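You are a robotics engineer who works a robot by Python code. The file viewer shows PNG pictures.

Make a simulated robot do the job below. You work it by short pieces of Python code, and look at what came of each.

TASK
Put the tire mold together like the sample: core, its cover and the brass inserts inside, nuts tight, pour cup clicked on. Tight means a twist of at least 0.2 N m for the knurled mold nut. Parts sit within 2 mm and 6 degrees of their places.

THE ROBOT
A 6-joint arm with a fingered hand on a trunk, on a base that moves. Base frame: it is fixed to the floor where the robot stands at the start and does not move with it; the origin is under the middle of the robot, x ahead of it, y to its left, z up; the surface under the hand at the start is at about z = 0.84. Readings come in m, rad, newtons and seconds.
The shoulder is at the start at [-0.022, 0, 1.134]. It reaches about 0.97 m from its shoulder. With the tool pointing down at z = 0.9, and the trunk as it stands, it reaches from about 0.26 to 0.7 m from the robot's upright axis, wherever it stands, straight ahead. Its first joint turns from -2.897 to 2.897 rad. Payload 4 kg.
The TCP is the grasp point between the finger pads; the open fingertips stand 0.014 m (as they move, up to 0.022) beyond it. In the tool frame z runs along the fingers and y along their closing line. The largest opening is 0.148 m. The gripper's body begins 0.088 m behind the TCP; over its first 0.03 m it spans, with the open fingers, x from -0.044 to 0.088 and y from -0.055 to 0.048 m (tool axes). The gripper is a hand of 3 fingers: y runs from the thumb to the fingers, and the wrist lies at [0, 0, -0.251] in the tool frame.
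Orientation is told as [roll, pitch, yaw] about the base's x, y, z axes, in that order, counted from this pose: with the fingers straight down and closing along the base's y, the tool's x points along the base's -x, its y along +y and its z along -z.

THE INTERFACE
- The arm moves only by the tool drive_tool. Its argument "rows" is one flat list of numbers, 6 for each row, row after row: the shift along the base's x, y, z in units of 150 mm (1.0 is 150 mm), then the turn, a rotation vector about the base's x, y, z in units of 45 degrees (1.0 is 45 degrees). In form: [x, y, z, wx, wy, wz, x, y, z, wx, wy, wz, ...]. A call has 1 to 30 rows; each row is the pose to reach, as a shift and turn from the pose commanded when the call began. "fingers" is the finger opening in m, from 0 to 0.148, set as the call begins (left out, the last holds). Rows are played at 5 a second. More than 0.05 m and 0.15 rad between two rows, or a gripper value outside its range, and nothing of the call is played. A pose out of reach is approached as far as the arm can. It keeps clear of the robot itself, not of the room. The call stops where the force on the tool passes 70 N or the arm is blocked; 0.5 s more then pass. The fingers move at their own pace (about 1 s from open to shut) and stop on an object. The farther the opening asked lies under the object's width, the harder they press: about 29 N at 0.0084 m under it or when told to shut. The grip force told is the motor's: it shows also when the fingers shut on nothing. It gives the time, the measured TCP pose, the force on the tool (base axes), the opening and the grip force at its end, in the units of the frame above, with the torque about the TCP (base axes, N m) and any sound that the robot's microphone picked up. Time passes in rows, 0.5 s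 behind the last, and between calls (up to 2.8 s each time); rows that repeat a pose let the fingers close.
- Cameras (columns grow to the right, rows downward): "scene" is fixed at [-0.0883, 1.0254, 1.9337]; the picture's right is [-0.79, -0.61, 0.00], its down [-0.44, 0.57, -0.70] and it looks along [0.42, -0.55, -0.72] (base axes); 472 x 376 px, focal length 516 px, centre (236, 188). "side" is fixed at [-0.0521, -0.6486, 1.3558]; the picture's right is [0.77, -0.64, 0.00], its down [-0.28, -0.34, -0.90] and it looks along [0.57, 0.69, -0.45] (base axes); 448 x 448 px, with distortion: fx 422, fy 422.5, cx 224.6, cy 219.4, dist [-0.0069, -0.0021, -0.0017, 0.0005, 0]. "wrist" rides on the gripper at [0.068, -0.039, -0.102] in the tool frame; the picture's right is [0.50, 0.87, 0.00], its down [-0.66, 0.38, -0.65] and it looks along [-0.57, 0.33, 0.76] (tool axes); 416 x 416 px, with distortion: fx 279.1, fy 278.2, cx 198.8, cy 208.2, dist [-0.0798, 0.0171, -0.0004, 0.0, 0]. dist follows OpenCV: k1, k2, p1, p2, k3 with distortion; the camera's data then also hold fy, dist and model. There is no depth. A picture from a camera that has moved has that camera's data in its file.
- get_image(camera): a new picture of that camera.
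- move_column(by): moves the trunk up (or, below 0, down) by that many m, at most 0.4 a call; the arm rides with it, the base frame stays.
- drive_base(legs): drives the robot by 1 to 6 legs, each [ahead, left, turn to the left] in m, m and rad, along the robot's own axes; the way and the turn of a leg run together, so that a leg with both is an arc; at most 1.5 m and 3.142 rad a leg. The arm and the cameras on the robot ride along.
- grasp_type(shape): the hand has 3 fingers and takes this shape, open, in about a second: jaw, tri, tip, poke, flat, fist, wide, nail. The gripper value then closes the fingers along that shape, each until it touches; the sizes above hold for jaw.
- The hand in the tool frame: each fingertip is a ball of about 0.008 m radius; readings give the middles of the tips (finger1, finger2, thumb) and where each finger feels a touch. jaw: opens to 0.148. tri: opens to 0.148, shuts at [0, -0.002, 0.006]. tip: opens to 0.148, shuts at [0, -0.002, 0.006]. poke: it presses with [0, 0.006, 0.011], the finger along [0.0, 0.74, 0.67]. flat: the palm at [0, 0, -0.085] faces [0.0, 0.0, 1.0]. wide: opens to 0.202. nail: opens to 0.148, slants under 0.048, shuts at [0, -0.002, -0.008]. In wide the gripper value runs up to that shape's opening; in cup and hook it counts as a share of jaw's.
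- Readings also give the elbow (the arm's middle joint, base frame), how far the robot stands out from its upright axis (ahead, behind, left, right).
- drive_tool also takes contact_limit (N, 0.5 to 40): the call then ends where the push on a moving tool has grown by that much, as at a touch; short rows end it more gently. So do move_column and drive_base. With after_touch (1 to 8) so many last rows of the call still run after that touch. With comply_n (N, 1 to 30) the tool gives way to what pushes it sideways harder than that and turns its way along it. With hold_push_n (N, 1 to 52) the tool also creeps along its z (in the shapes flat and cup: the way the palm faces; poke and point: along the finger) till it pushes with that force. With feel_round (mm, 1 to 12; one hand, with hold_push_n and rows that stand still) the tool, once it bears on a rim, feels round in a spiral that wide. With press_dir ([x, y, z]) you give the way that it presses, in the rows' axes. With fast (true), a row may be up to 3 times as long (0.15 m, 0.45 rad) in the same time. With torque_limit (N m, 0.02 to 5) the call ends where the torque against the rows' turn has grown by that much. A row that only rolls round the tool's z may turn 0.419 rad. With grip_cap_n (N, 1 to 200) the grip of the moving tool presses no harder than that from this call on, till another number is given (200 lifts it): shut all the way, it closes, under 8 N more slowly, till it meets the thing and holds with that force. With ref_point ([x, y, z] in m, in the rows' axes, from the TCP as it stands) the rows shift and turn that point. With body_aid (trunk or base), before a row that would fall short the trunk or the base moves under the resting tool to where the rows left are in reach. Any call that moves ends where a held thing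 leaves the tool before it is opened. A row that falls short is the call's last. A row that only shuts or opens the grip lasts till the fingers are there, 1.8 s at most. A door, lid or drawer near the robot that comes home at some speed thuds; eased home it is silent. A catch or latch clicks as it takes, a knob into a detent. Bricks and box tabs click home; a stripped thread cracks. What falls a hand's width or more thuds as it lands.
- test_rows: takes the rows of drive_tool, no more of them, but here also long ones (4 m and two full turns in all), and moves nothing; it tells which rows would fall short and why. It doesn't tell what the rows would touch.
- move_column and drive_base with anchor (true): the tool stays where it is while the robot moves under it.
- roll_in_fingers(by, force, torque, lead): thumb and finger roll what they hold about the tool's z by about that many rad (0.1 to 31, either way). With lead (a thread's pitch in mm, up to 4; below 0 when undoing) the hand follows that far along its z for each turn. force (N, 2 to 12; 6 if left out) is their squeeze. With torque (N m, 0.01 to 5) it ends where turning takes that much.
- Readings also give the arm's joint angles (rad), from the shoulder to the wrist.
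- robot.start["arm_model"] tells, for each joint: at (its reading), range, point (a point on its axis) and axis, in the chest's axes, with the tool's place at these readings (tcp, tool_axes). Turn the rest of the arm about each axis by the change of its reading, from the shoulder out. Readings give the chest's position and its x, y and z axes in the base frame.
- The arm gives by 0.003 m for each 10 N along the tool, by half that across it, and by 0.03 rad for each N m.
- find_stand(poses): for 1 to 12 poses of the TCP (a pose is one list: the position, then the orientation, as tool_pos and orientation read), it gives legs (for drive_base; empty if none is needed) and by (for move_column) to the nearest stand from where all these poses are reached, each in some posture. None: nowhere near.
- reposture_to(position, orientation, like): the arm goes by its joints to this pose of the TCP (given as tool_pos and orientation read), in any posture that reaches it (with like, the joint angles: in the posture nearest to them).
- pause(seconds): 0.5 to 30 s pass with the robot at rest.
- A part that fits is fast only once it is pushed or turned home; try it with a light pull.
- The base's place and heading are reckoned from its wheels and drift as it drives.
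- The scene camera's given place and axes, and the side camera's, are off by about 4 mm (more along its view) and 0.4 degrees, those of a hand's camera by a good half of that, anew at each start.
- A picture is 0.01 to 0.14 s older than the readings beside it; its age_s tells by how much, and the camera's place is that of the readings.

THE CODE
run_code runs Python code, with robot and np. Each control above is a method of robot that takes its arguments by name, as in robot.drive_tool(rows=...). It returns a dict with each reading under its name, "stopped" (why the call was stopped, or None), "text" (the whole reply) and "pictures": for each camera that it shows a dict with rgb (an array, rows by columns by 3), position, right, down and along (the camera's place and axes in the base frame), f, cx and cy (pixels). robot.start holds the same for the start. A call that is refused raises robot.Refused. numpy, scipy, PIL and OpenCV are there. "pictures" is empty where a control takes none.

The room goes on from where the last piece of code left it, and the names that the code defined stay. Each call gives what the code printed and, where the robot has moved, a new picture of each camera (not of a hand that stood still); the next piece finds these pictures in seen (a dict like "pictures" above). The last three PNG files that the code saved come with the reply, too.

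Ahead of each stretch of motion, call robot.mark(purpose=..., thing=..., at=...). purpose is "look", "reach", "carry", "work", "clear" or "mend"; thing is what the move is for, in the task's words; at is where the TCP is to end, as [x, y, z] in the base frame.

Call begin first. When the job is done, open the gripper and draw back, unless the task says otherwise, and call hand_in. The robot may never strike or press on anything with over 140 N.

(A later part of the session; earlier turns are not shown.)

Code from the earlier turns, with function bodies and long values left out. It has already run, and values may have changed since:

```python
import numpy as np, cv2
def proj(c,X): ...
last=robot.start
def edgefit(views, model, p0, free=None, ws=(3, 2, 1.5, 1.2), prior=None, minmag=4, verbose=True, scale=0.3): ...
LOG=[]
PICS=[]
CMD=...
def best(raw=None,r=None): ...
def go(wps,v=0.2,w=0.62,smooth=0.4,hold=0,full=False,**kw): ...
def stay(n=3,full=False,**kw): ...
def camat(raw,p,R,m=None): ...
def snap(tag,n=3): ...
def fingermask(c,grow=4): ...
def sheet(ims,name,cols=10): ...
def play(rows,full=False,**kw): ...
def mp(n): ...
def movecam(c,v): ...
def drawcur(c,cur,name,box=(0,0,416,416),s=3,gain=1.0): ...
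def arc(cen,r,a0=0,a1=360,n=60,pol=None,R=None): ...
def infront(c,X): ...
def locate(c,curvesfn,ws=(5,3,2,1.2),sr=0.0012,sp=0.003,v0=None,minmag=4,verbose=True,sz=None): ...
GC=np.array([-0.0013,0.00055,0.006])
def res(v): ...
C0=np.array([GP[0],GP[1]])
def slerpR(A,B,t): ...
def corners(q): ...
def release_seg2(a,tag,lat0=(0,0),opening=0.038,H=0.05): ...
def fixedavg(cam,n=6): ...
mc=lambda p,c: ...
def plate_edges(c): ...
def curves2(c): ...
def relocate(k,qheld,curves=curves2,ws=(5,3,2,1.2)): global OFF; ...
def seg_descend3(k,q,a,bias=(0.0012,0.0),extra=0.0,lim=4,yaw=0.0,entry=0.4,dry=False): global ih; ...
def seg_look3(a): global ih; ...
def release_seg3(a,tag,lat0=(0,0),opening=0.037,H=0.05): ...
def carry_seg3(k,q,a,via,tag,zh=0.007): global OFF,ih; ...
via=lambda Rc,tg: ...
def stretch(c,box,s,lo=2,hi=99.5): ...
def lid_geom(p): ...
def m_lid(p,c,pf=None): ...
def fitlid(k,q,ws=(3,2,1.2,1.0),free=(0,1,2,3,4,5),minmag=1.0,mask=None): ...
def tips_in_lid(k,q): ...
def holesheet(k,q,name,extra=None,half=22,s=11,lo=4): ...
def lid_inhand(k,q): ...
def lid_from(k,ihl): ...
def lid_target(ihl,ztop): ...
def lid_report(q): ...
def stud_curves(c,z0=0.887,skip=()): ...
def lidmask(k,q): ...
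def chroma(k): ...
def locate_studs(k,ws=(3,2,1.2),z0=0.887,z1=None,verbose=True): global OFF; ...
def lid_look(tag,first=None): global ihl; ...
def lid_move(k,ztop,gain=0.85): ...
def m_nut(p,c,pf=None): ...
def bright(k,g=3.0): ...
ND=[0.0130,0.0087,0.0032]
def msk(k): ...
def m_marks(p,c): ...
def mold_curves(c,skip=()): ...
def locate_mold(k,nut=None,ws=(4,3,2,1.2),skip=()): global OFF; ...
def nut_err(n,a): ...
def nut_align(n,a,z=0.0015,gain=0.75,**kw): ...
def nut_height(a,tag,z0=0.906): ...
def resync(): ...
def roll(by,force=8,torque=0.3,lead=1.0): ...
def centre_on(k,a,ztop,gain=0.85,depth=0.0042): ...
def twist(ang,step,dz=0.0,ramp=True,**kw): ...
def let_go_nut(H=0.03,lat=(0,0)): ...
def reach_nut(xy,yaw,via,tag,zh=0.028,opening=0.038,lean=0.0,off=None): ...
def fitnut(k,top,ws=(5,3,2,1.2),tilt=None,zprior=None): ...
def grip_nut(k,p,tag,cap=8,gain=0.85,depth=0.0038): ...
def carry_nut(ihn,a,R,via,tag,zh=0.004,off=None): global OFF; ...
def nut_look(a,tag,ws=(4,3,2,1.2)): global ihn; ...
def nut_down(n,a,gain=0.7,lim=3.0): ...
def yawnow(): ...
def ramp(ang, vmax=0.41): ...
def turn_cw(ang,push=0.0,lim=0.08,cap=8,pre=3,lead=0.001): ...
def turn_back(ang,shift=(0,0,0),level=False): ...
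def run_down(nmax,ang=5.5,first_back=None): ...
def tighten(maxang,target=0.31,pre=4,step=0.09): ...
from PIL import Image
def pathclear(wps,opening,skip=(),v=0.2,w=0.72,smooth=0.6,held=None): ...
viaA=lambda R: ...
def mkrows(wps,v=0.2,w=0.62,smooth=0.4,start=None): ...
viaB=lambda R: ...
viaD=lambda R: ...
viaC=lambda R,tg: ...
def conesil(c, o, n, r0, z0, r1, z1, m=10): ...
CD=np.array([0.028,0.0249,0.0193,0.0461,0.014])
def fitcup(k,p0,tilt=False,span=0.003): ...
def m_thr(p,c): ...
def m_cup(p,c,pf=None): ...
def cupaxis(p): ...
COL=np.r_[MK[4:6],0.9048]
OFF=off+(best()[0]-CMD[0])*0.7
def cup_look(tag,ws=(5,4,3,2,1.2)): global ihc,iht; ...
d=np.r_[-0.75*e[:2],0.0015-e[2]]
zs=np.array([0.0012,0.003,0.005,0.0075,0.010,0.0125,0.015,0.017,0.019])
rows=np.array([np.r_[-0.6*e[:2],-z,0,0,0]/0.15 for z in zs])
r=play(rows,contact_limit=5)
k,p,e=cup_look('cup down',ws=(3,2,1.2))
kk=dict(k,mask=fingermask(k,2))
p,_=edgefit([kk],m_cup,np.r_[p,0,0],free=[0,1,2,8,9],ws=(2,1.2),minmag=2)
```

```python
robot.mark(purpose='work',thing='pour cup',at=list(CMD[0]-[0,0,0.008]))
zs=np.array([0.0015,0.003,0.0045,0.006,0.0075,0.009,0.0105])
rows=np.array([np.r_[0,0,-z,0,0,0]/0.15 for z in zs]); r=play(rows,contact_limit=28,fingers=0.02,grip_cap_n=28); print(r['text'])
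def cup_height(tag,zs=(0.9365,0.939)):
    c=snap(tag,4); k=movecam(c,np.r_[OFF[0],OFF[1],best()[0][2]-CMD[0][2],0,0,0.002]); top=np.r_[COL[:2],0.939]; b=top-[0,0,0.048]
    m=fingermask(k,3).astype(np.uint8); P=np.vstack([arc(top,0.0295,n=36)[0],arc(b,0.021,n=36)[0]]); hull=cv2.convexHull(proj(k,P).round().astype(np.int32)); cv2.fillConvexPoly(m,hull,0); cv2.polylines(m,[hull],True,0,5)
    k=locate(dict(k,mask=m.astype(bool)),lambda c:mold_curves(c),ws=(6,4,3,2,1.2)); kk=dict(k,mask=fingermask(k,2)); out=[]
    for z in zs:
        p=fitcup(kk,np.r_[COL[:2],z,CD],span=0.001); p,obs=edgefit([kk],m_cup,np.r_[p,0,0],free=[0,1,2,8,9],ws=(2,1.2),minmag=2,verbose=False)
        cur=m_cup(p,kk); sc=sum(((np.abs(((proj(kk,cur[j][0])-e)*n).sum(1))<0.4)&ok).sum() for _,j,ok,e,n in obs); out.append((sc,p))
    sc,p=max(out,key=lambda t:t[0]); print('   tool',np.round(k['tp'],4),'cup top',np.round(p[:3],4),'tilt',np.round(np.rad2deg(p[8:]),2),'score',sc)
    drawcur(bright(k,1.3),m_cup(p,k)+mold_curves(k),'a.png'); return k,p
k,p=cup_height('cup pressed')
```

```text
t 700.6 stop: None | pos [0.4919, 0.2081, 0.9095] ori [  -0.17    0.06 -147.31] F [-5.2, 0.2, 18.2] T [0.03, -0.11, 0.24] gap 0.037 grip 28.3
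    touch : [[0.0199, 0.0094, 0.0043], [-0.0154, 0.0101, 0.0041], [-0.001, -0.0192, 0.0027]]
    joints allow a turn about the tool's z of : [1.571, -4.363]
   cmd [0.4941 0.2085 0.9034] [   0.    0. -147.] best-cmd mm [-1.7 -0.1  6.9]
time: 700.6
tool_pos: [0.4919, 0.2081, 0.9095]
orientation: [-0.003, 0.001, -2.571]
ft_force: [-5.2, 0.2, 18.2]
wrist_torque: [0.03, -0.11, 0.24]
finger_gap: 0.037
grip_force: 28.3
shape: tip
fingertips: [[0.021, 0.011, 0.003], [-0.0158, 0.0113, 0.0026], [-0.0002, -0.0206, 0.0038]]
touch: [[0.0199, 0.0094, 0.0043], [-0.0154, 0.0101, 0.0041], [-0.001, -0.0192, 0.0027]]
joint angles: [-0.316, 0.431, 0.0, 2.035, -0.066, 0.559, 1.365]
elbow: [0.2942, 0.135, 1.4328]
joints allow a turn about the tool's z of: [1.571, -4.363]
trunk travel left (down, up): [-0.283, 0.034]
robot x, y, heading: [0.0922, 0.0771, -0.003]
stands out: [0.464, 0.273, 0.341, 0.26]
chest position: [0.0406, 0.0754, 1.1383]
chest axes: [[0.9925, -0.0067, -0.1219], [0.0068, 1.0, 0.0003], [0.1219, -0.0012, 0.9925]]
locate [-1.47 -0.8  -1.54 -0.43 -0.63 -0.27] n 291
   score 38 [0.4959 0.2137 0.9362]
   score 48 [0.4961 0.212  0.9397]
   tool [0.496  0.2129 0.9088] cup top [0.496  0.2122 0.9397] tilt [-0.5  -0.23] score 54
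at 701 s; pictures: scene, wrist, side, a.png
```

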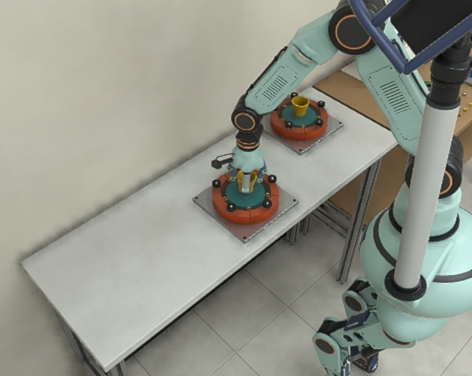

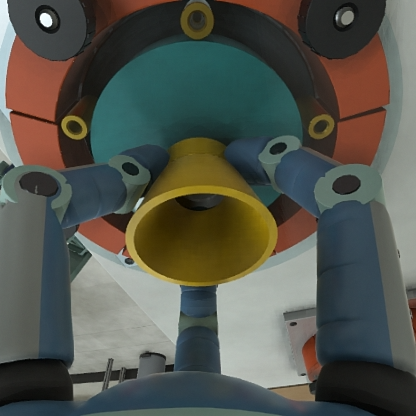

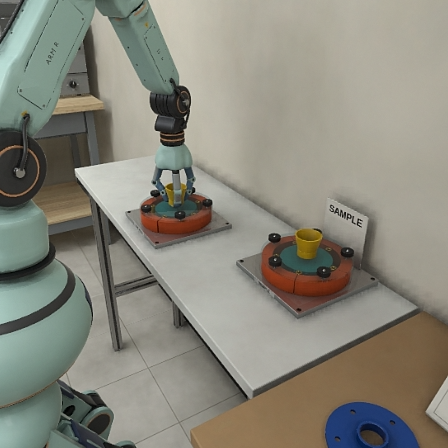

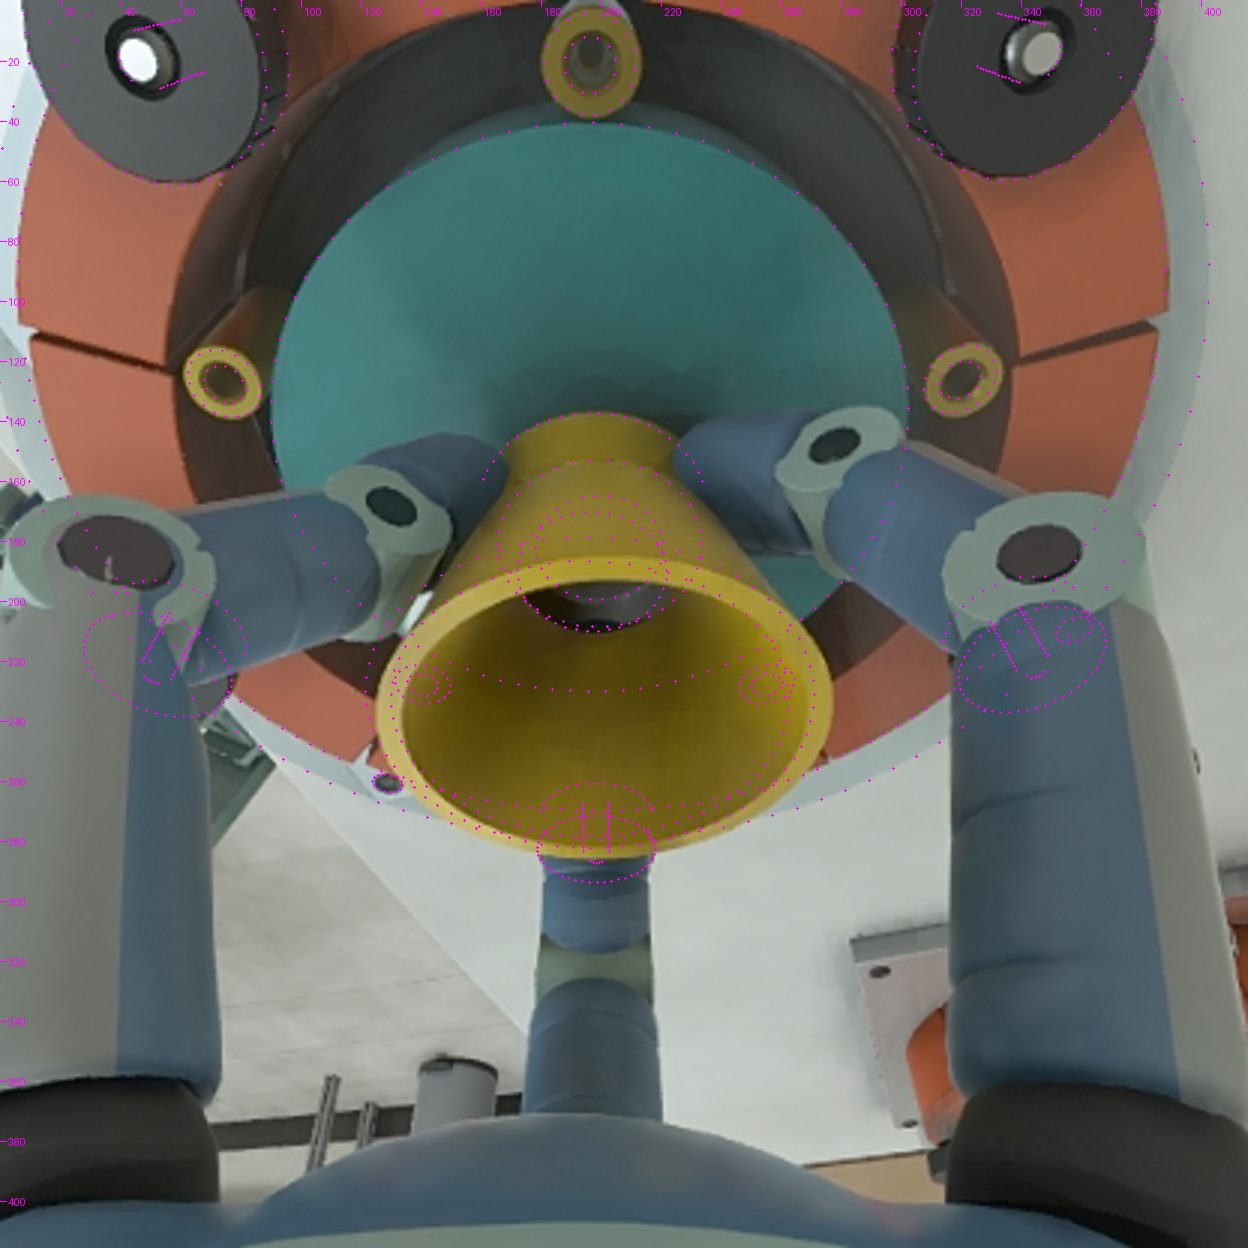

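```python
kk=dict(k,mask=fingermask(k,2)); out=[]
for z in (0.940,0.942,0.944):
    p=fitcup(kk,np.r_[COL[:2],z,CD],span=0.0015); p,obs=edgefit([kk],m_cup,np.r_[p,0,0],free=[0,1,2,8,9],ws=(2,1.2),minmag=2,verbose=False)
    cur=m_cup(p,kk); sc=sum(((np.abs(((proj(kk,cur[j][0])-e_)*n_).sum(1))<0.4)&ok).sum() for _,j,ok,e_,n_ in obs); out.append((sc,p)); print(sc,np.round(p[:3],4),np.rad2deg(p[8:]))
p=max(out,key=lambda t:t[0])[1]; drawcur(bright(kk,1.3),m_cup(p,kk),'a.png',box=(90,110,300,300),s=6)
sd=fixedavg('side'); im=Image.fromarray(sd['rgb']); im.crop((140,160,215,230)).resize((900,840),Image.BICUBIC).save('b.png')
```

```text
score 42 [0.4961 0.2123 0.94  ]
54 [0.4959 0.2122 0.9397] [-0.4749 -0.269 ]
   score 79 [0.4979 0.213  0.9428]
118 [0.4978 0.2117 0.9426] [1.9539 0.3858]
   score 68 [0.4984 0.2119 0.9439]
72 [0.4985 0.2121 0.9441] [ 0.0761 -0.5245]
at 701 s; pictures: a.png, b.png
```

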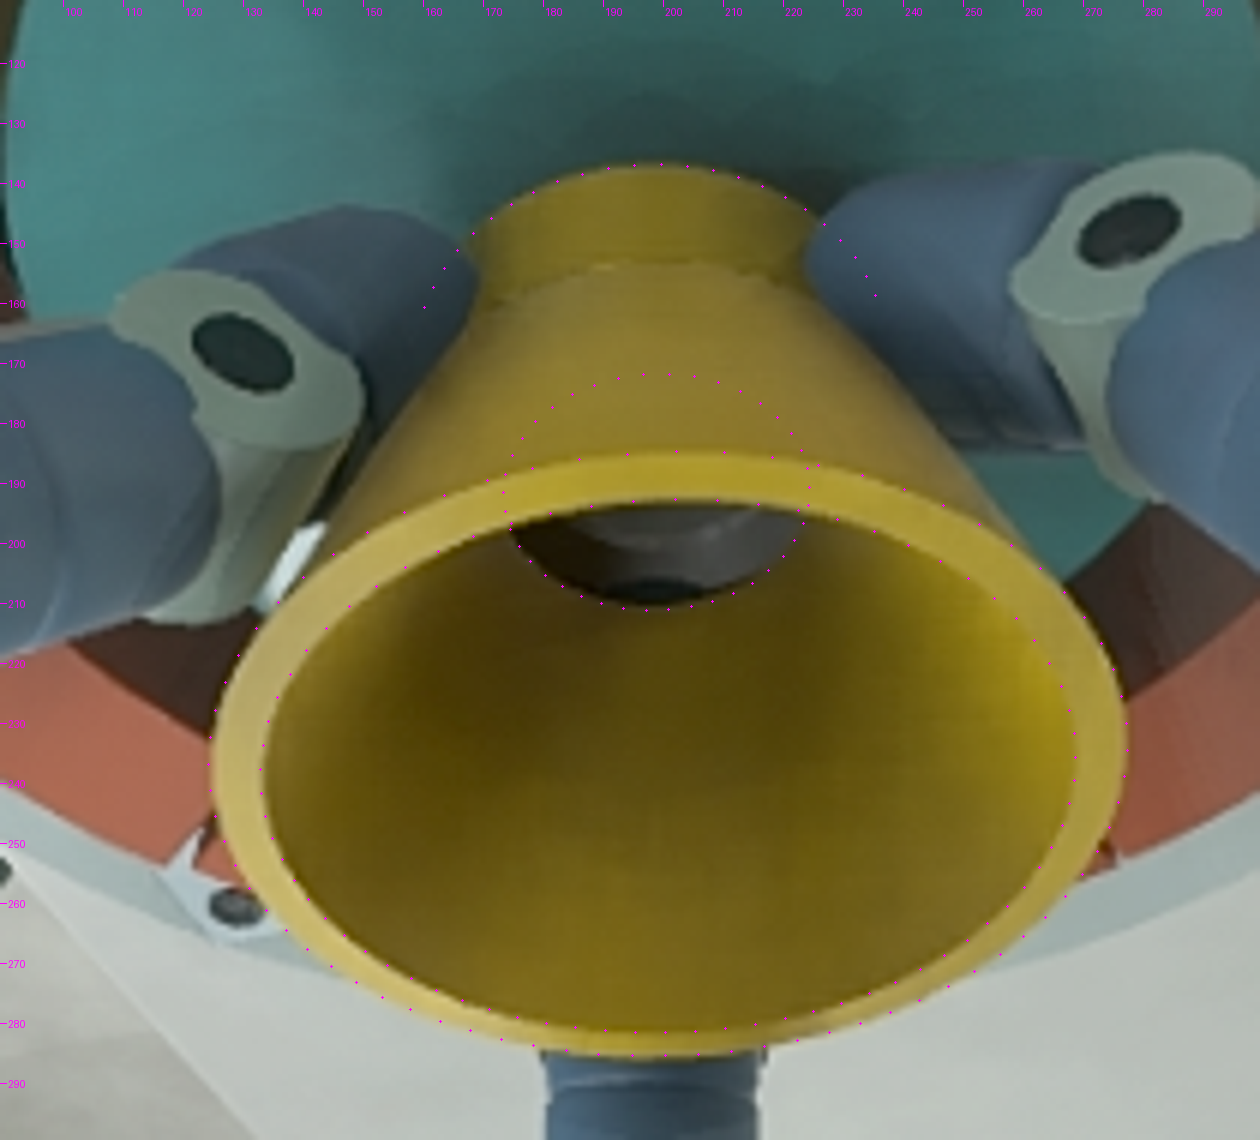

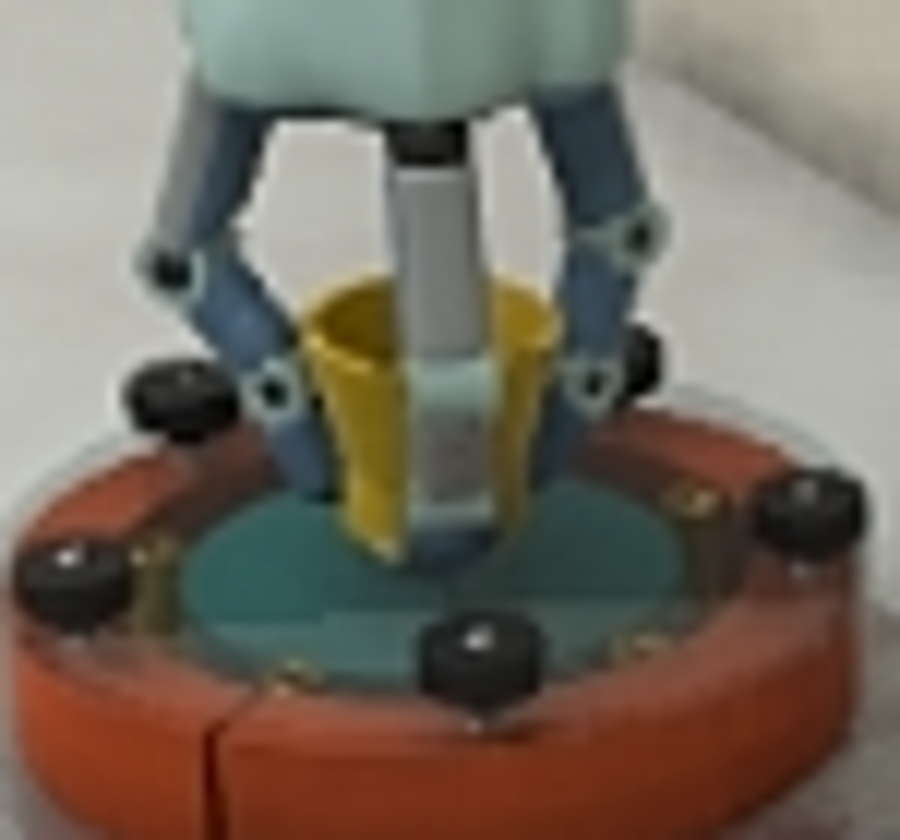

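```python
z0=CMD[0][2]; robot.mark(purpose='mend',thing='pour cup',at=[CMD[0][0],CMD[0][1],0.964])
zs=np.array([0.907,0.9095,0.910,0.911,0.918,0.935,0.953,0.962,0.964])-z0
rows=np.array([np.r_[0,0,z,0,0,0]/0.15 for z in zs]); r=play(rows,fingers=0.074,grip_cap_n=16); print(r['fingertips'])
k,p=cup_height('cup free',zs=(0.937,0.9395,0.942)); print(np.round((p[:3]-(k['tp']+k['tR']@GC))*1000,1))
```

```text
t 702.7 stop: None | pos [0.4939, 0.2084, 0.9658] ori [  -0.17   -0.11 -147.59] F [0.2, -0.1, -0.7] T [-0.01, -0.03, 0.01] gap 0.0743 grip 0.0
    joints allow a turn about the tool's z of : [1.571, -4.363]
   cmd [0.4941 0.2085 0.964 ] [   0.    0. -147.] best-cmd mm [-0.5  0.2  1.2]
[[0.0384, 0.0233, 0.0059], [-0.0391, 0.0208, 0.0053], [0.0003, -0.0453, 0.006]]
locate [ 0.05 -0.22 -0.    0.15 -0.59 -0.27] n 435
   score 168 [0.498  0.2128 0.939 ]
   score 168 [0.498  0.2128 0.939 ]
   score 168 [0.498  0.2128 0.939 ]
   tool [0.4976 0.2135 0.9652] cup top [0.498  0.2129 0.9393] tilt [ 0.38 -0.19] score 183
[  1.3   0.6 -19.9]
at 703 s; pictures: scene, wrist, side, a.png
```

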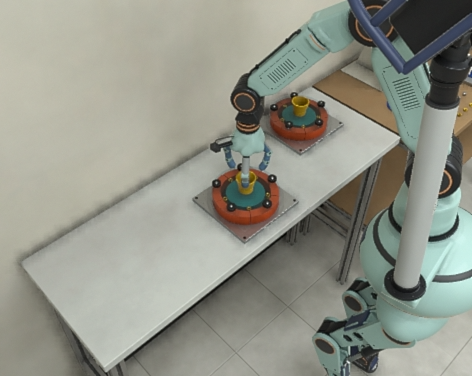

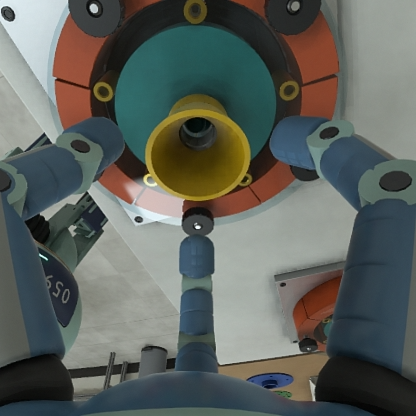

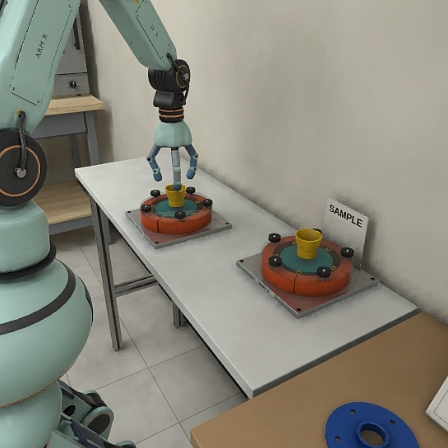

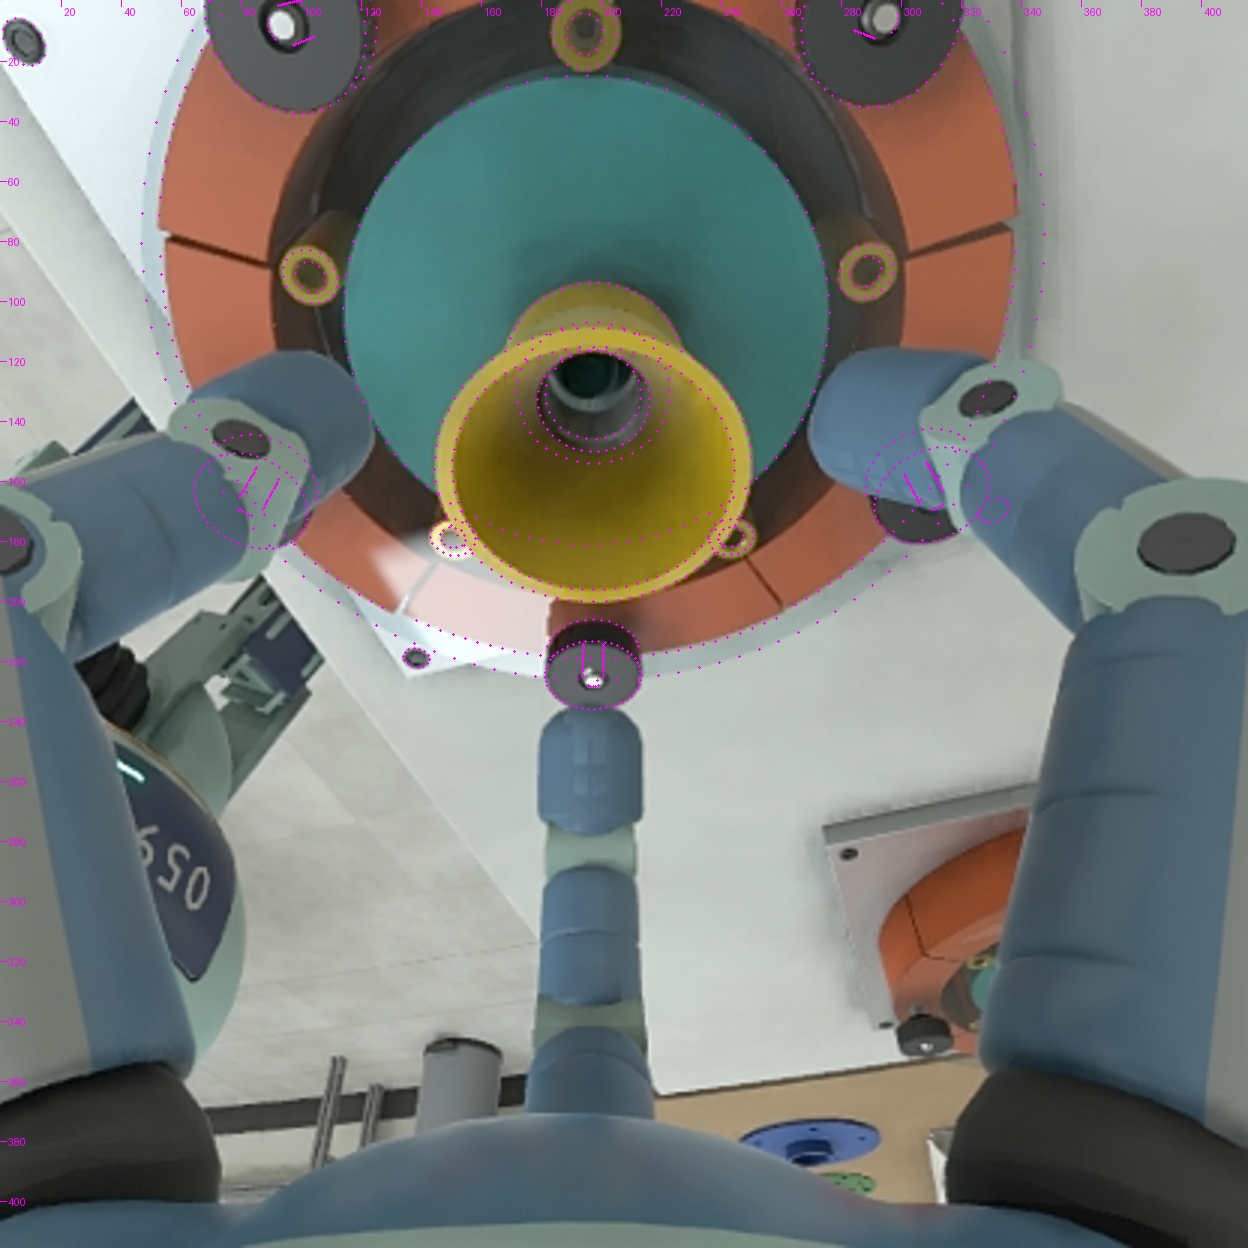

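```python
robot.mark(purpose='work',thing='pour cup',at=list(CMD[0]+[0.0012,0.0005,-0.016]))
zs=np.array([0.001,0.003,0.006,0.009,0.0115,0.0135,0.0155,0.0175,0.0195,0.0215,0.0235])
rows=np.array([np.r_[0.0012,0.0005,-z,0,0,0]/0.15 for z in zs]); r=play(rows,fingers=0.037,grip_cap_n=200,contact_limit=25); print(r['text'])
k,p=cup_height('cup top pressed',zs=(0.9365,0.939))
```

```text
t 705.4 stop: None | pos [0.4957, 0.2093, 0.9501] ori [  -0.06    0.57 -147.48] F [-0.2, 0.3, 23.7] T [0.15, -0.01, 0.08] gap 0.0383 grip 0.1
    touch : [[0.02, 0.014, 0.0144], [-0.0191, 0.0156, 0.0137], [-0.0027, -0.0271, 0.0141]]
    joints allow a turn about the tool's z of : [1.571, -4.363]
    heard : snap
   cmd [0.4953 0.209  0.9405] [   0.    0. -147.] best-cmd mm [ 0.7  0.1 10.1]
time: 705.4
tool_pos: [0.4957, 0.2093, 0.9501]
orientation: [-0.001, 0.01, -2.574]
ft_force: [-0.2, 0.3, 23.7]
wrist_torque: [0.15, -0.01, 0.08]
finger_gap: 0.0383
grip_force: 0.1
shape: tip
fingertips: [[0.0226, 0.013, 0.0051], [-0.0214, 0.0123, 0.0047], [-0.0002, -0.0257, 0.0047]]
touch: [[0.02, 0.014, 0.0144], [-0.0191, 0.0156, 0.0137], [-0.0027, -0.0271, 0.0141]]
joint angles: [-0.319, 0.349, 0.0, 2.016, -0.058, 0.651, 1.358]
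elbow: [0.2706, 0.1258, 1.4491]
joints allow a turn about the tool's z of: [1.571, -4.363]
trunk travel left (down, up): [-0.283, 0.034]
robot x, y, heading: [0.0922, 0.0772, -0.003]
stands out: [0.468, 0.273, 0.341, 0.26]
chest position: [0.0408, 0.0748, 1.1376]
chest axes: [[0.9925, -0.0067, -0.1221], [0.0068, 1.0, 0.0004], [0.1221, -0.0012, 0.9925]]
heard: snap
locate [ 0.78 -0.34  0.15 -0.57 -0.39 -0.91] n 359
   score 94 [0.4977 0.2133 0.938 ]
   score 94 [0.4977 0.2133 0.938 ]
   tool [0.4995 0.2139 0.9508] cup top [0.4978 0.2134 0.9383] tilt [ 0.41 -0.23] score 112
at 705 s; pictures: scene, wrist, side, a.png
```

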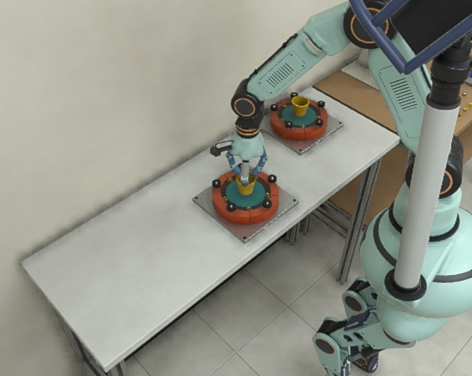

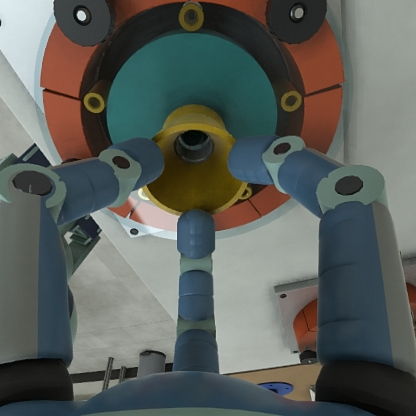

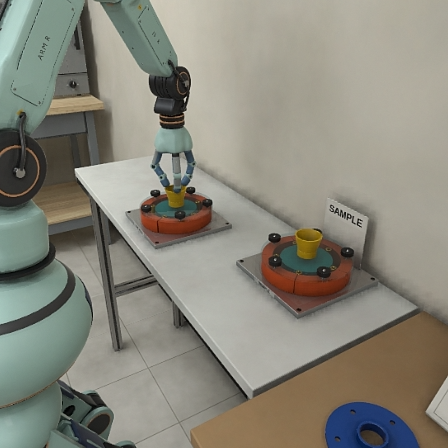

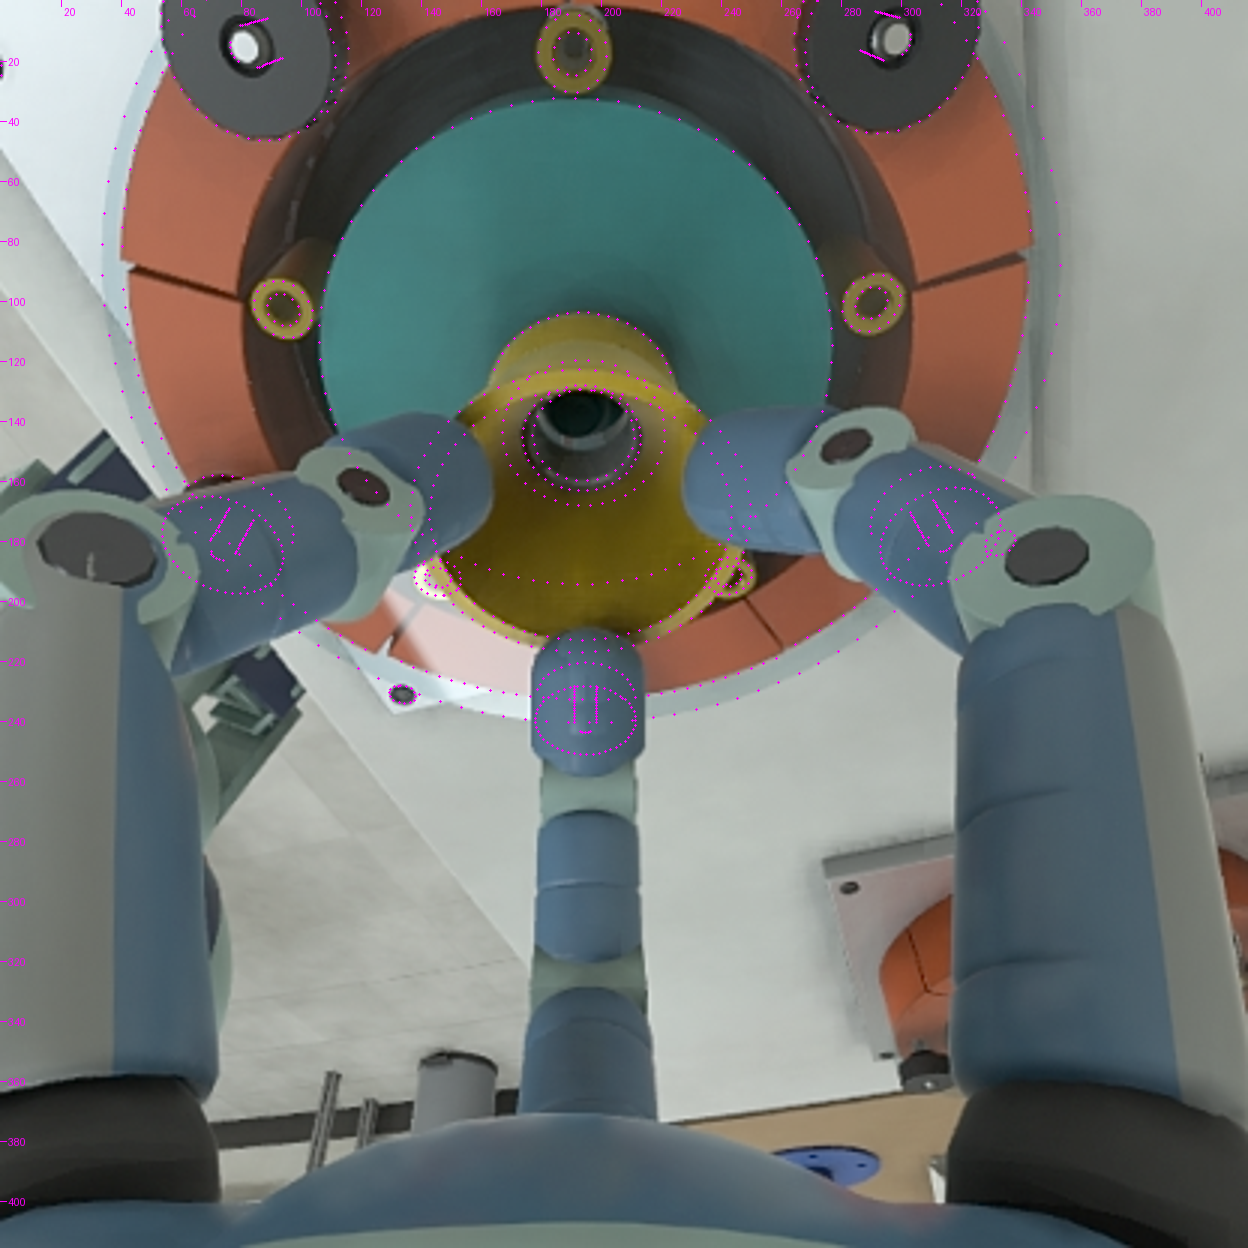

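```python
zs=np.array([0.005,0.010,0.014,0.016]); r=play(np.array([np.r_[-0.0006*z/0.016,0,z,0,0,0]/0.15 for z in zs]))
k,p=cup_height('cup unloaded',zs=(0.9365,0.939)); print(np.round((p[:3]-(k['tp']+k['tR']@GC))*1000,1)); kU,pU=k,p
# sample cup against the sample's nuts, from earlier wrist pictures
for i,raw in enumerate(PICS):
    if 'cmd' not in raw: continue
    c=camat(raw,raw['cmd'][0]+[0.002,0.004,0],raw['best'][1]); X=np.array([0.5685,-0.174,0.92])
    if not infront(c,X[None])[0]: continue
    u,v=proj(c,X)[0]
    if 20<u<396 and 20<v<370:
        im=raw['rgb'].astype(int); y=((im[...,0]-im[...,2]>50)&(im[...,1]-im[...,2]>40)&(abs(im[...,0]-im[...,1])<45))
        cnt=y[max(0,int(v)-50):int(v)+50,max(0,int(u)-50):int(u)+50].sum()
        if cnt>700: print(i,raw['tag'],cnt,round(u),round(v),round(np.linalg.norm(c['position']-X),3))
```

```text
t 706.7 stop: None | pos [0.4949, 0.2084, 0.9577] ori [  -0.06    0.06 -147.59] F [-0.8, -0.1, 0.1] T [-0.03, -0.01, -0.02] gap 0.0373 grip 0.0
    joints allow a turn about the tool's z of : [1.571, -4.363]
   cmd [0.4947 0.209  0.9565] [   0.    0. -147.] best-cmd mm [ 0.1 -0.6  0.8]
locate [ 0.36 -0.74  0.55 -0.38 -0.73 -0.29] n 357
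   score 111 [0.4978 0.2133 0.9381]
   score 111 [0.4978 0.2133 0.9381]
   tool [0.4985 0.2134 0.9579] cup top [0.4978 0.2134 0.9385] tilt [ 0.39 -0.25] score 122
[  0.2   1.1 -13.4]
2 above core 3431 80 333 0.28
68 swing1 776 226 325 0.594
69 swing2 1081 226 280 0.609
70 down2 1020 221 283 0.608
71 down3 742 213 298 0.608
72 rel99 877 218 275 0.611
142 over cup 1322 335 360 0.299
at 707 s; pictures: scene, wrist, side, a.png
```

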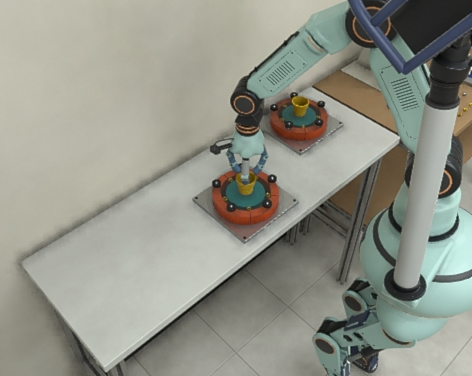

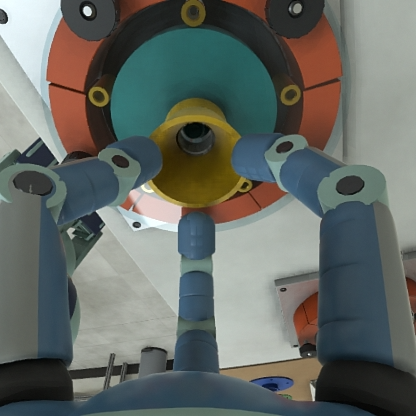

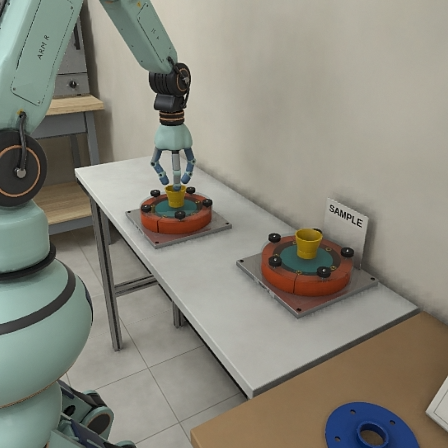

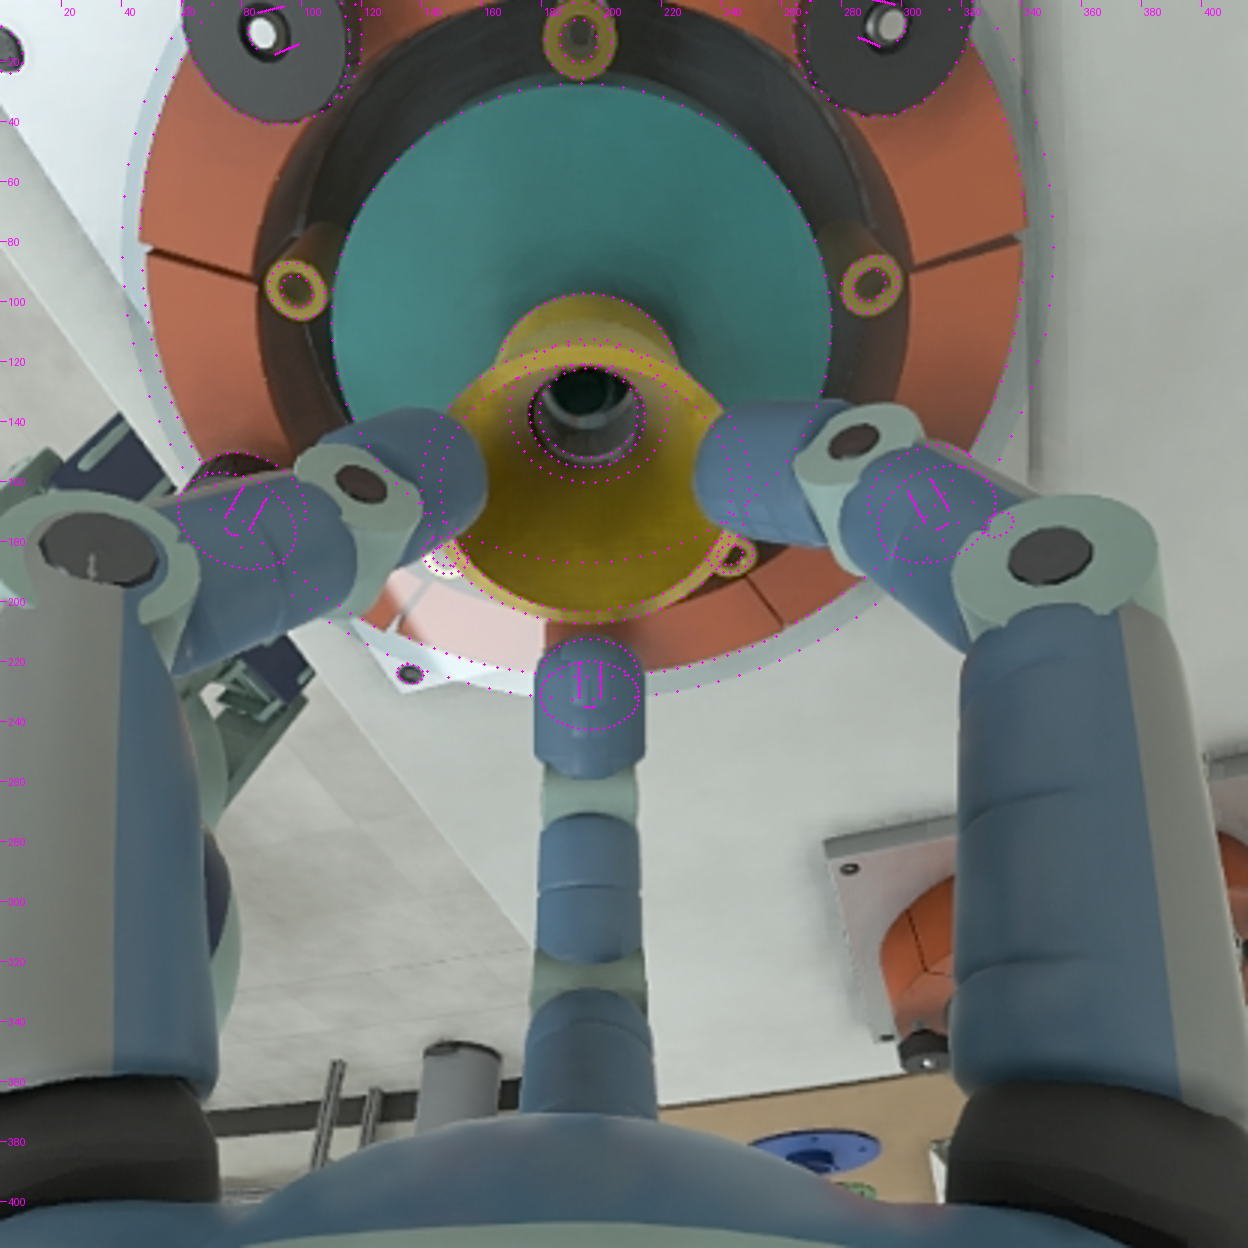

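```python
robot.mark(purpose='work',thing='pour cup',at=list(CMD[0]+[0,0.0005,-0.027]))
zs=np.array([0.0,0.002,0.008,0.017,0.024,0.027]); r=play(np.array([np.r_[0,0.0006*z/0.027,-z,0,0,0]/0.15 for z in zs]),fingers=0.070)
r=stay(4,fingers=0.035,grip_cap_n=8); print(r['fingertips'])
zs=np.array([0.001,0.002,0.003,0.004,0.005]); r=play(np.array([np.r_[0,0,z,0,0,0]/0.15 for z in zs]),contact_limit=4.0); print(r['fingertips'])
k,p=cup_height('cup pulled',zs=(0.938,0.941,0.944))
```

```text
t 708.6 stop: None | pos [0.4938, 0.2099, 0.9301] ori [  -0.06   -0.06 -147.59] F [-0.2, -0.3, 0.3] T [-0.04, 0.0, -0.03] gap 0.069 grip 0.0
    joints allow a turn about the tool's z of : [1.571, -4.363]
   cmd [0.4947 0.2096 0.9295] [   0.    0. -147.] best-cmd mm [-0.7 -0.6  0.4]
t 710.0 stop: None | pos [0.4931, 0.209, 0.9304] ori [  -0.06   -0.06 -147.59] F [-0.4, 0.5, 0.4] T [-0.02, 0.04, 0.0] gap 0.0463 grip 7.9
    mean force : [0.02, 0.05, -0.03]
    touch : [[0.0222, 0.0131, 0.004], [-0.0209, 0.0116, 0.0046], [0.0009, -0.0244, 0.0042]]
    joints allow a turn about the tool's z of : [1.571, -4.363]
   cmd [0.4947 0.2096 0.9295] [   0.    0. -147.] best-cmd mm [-1.2 -0.5  0.5]
[[0.0272, 0.0151, 0.0058], [-0.0265, 0.0146, 0.0063], [-0.0006, -0.0306, 0.0053]]
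t 711.3 stop: None | pos [0.4938, 0.2085, 0.9354] ori [  -0.06    0.06 -147.59] F [-0.6, 0.5, -0.6] T [-0.02, 0.0, -0.01] gap 0.0466 grip 8.1
    touch : [[0.0225, 0.0128, 0.0042], [-0.021, 0.0115, 0.004], [0.0005, -0.0247, 0.0049]]
    joints allow a turn about the tool's z of : [1.571, -4.363]
    heard : pop
   cmd [0.4947 0.2096 0.9345] [   0.    0. -147.] best-cmd mm [-0.8 -1.4  0.1]
[[0.0272, 0.0151, 0.0058], [-0.026, 0.0149, 0.0048], [-0.0006, -0.0306, 0.0053]]
locate [-0.34 -1.61  0.12 -0.11 -0.54 -0.52] n 339
   score 60 [0.4956 0.2098 0.9372]
   score 136 [0.4978 0.2123 0.9429]
   score 138 [0.4978 0.2123 0.9429]
   tool [0.4978 0.2132 0.9347] cup top [0.4979 0.2126 0.9433] tilt [ 0.56 -0.24] score 159
at 711 s; pictures: scene, wrist, side, a.png
```

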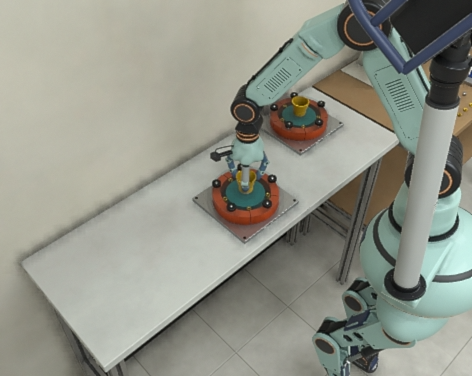

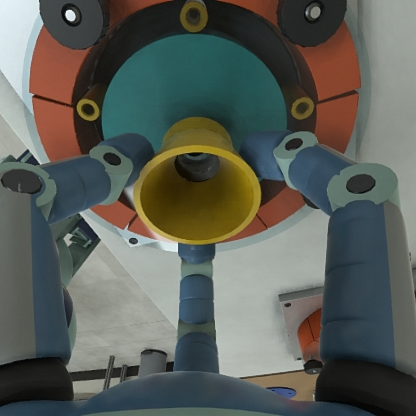

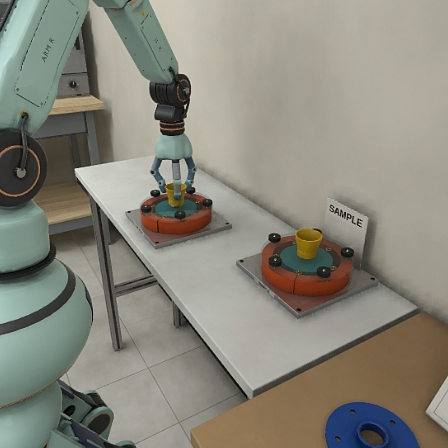

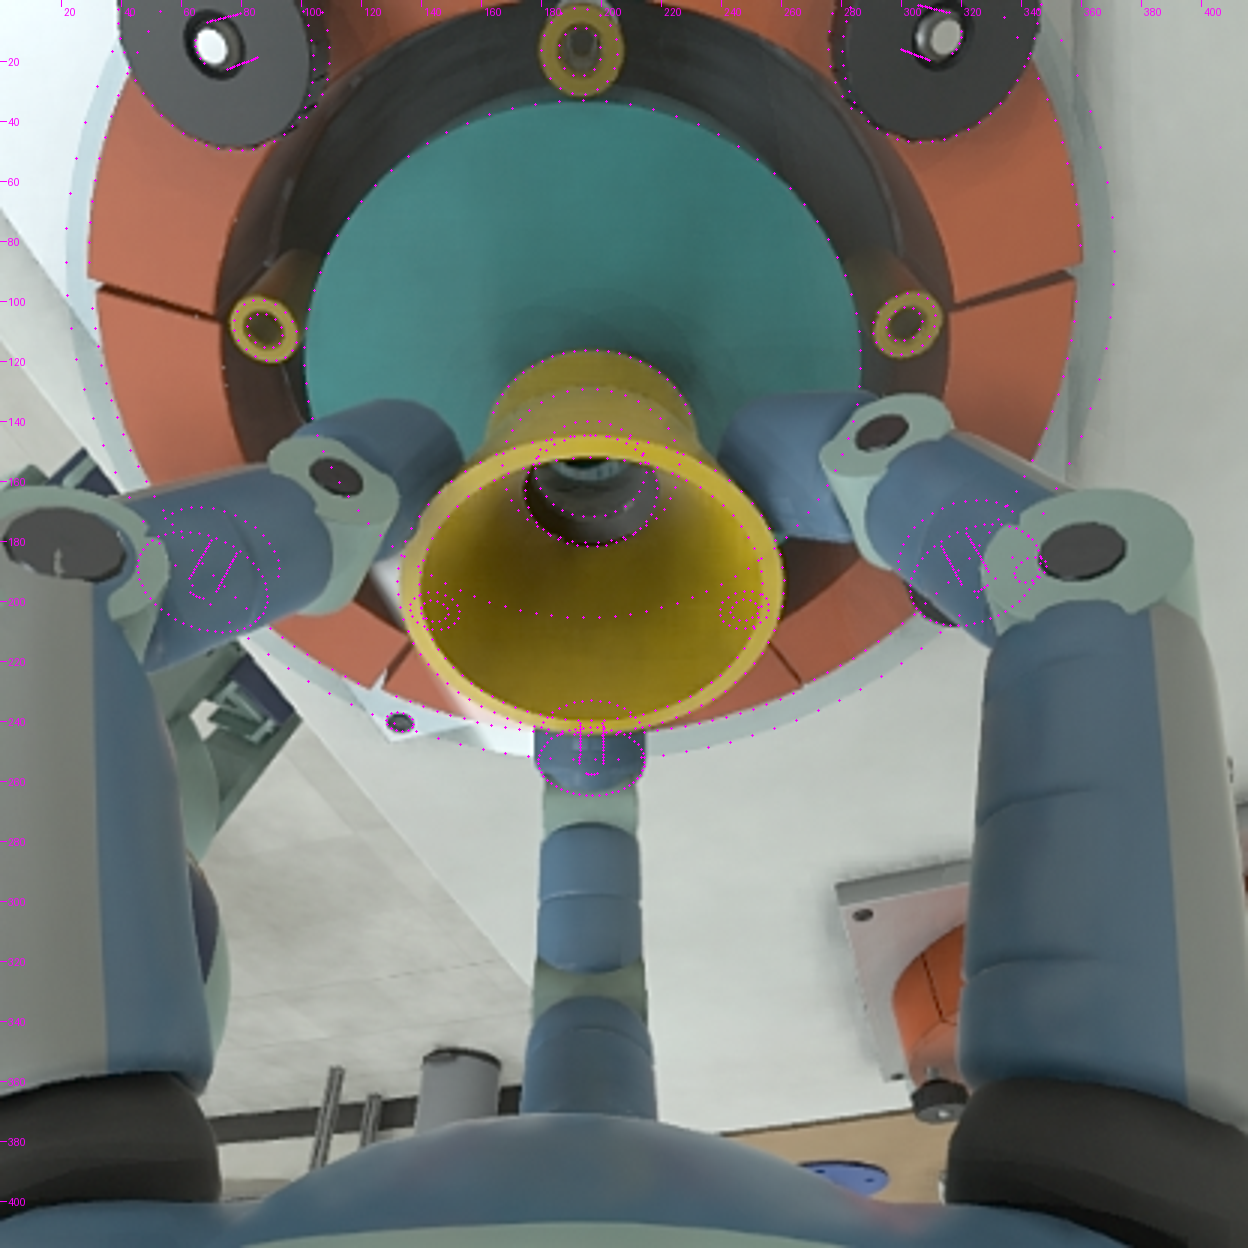

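```python
ims=[]; SV=[]
for i in [2,142]:
    raw=PICS[i]; c=camat(raw,raw['cmd'][0]+[0.002,0.004,0],raw['best'][1]); c['mask']=fingermask(c,2); SV.append(c)
    X=np.array([0.5685,-0.174,0.91]); u,v=proj(c,X)[0]
    cur=m_cup(np.r_[X[:2],0.937,CD],c)
    for an in (27,99,171,243,315):
        s=mp('st%d'%an)[:2]-C0[:2]+X[:2]; cur+=m_nut(np.r_[s,0.9045,ND],c)[:2]
    ims.append(drawcur(bright(c,1.3),cur,None,box=(max(0,int(u)-110),int(v)-90,max(0,int(u)-110)+190,min(416,int(v)+70)),s=5))
sheet(ims,'a.png',cols=2)
```

```text
at 711 s; pictures: a.png
```

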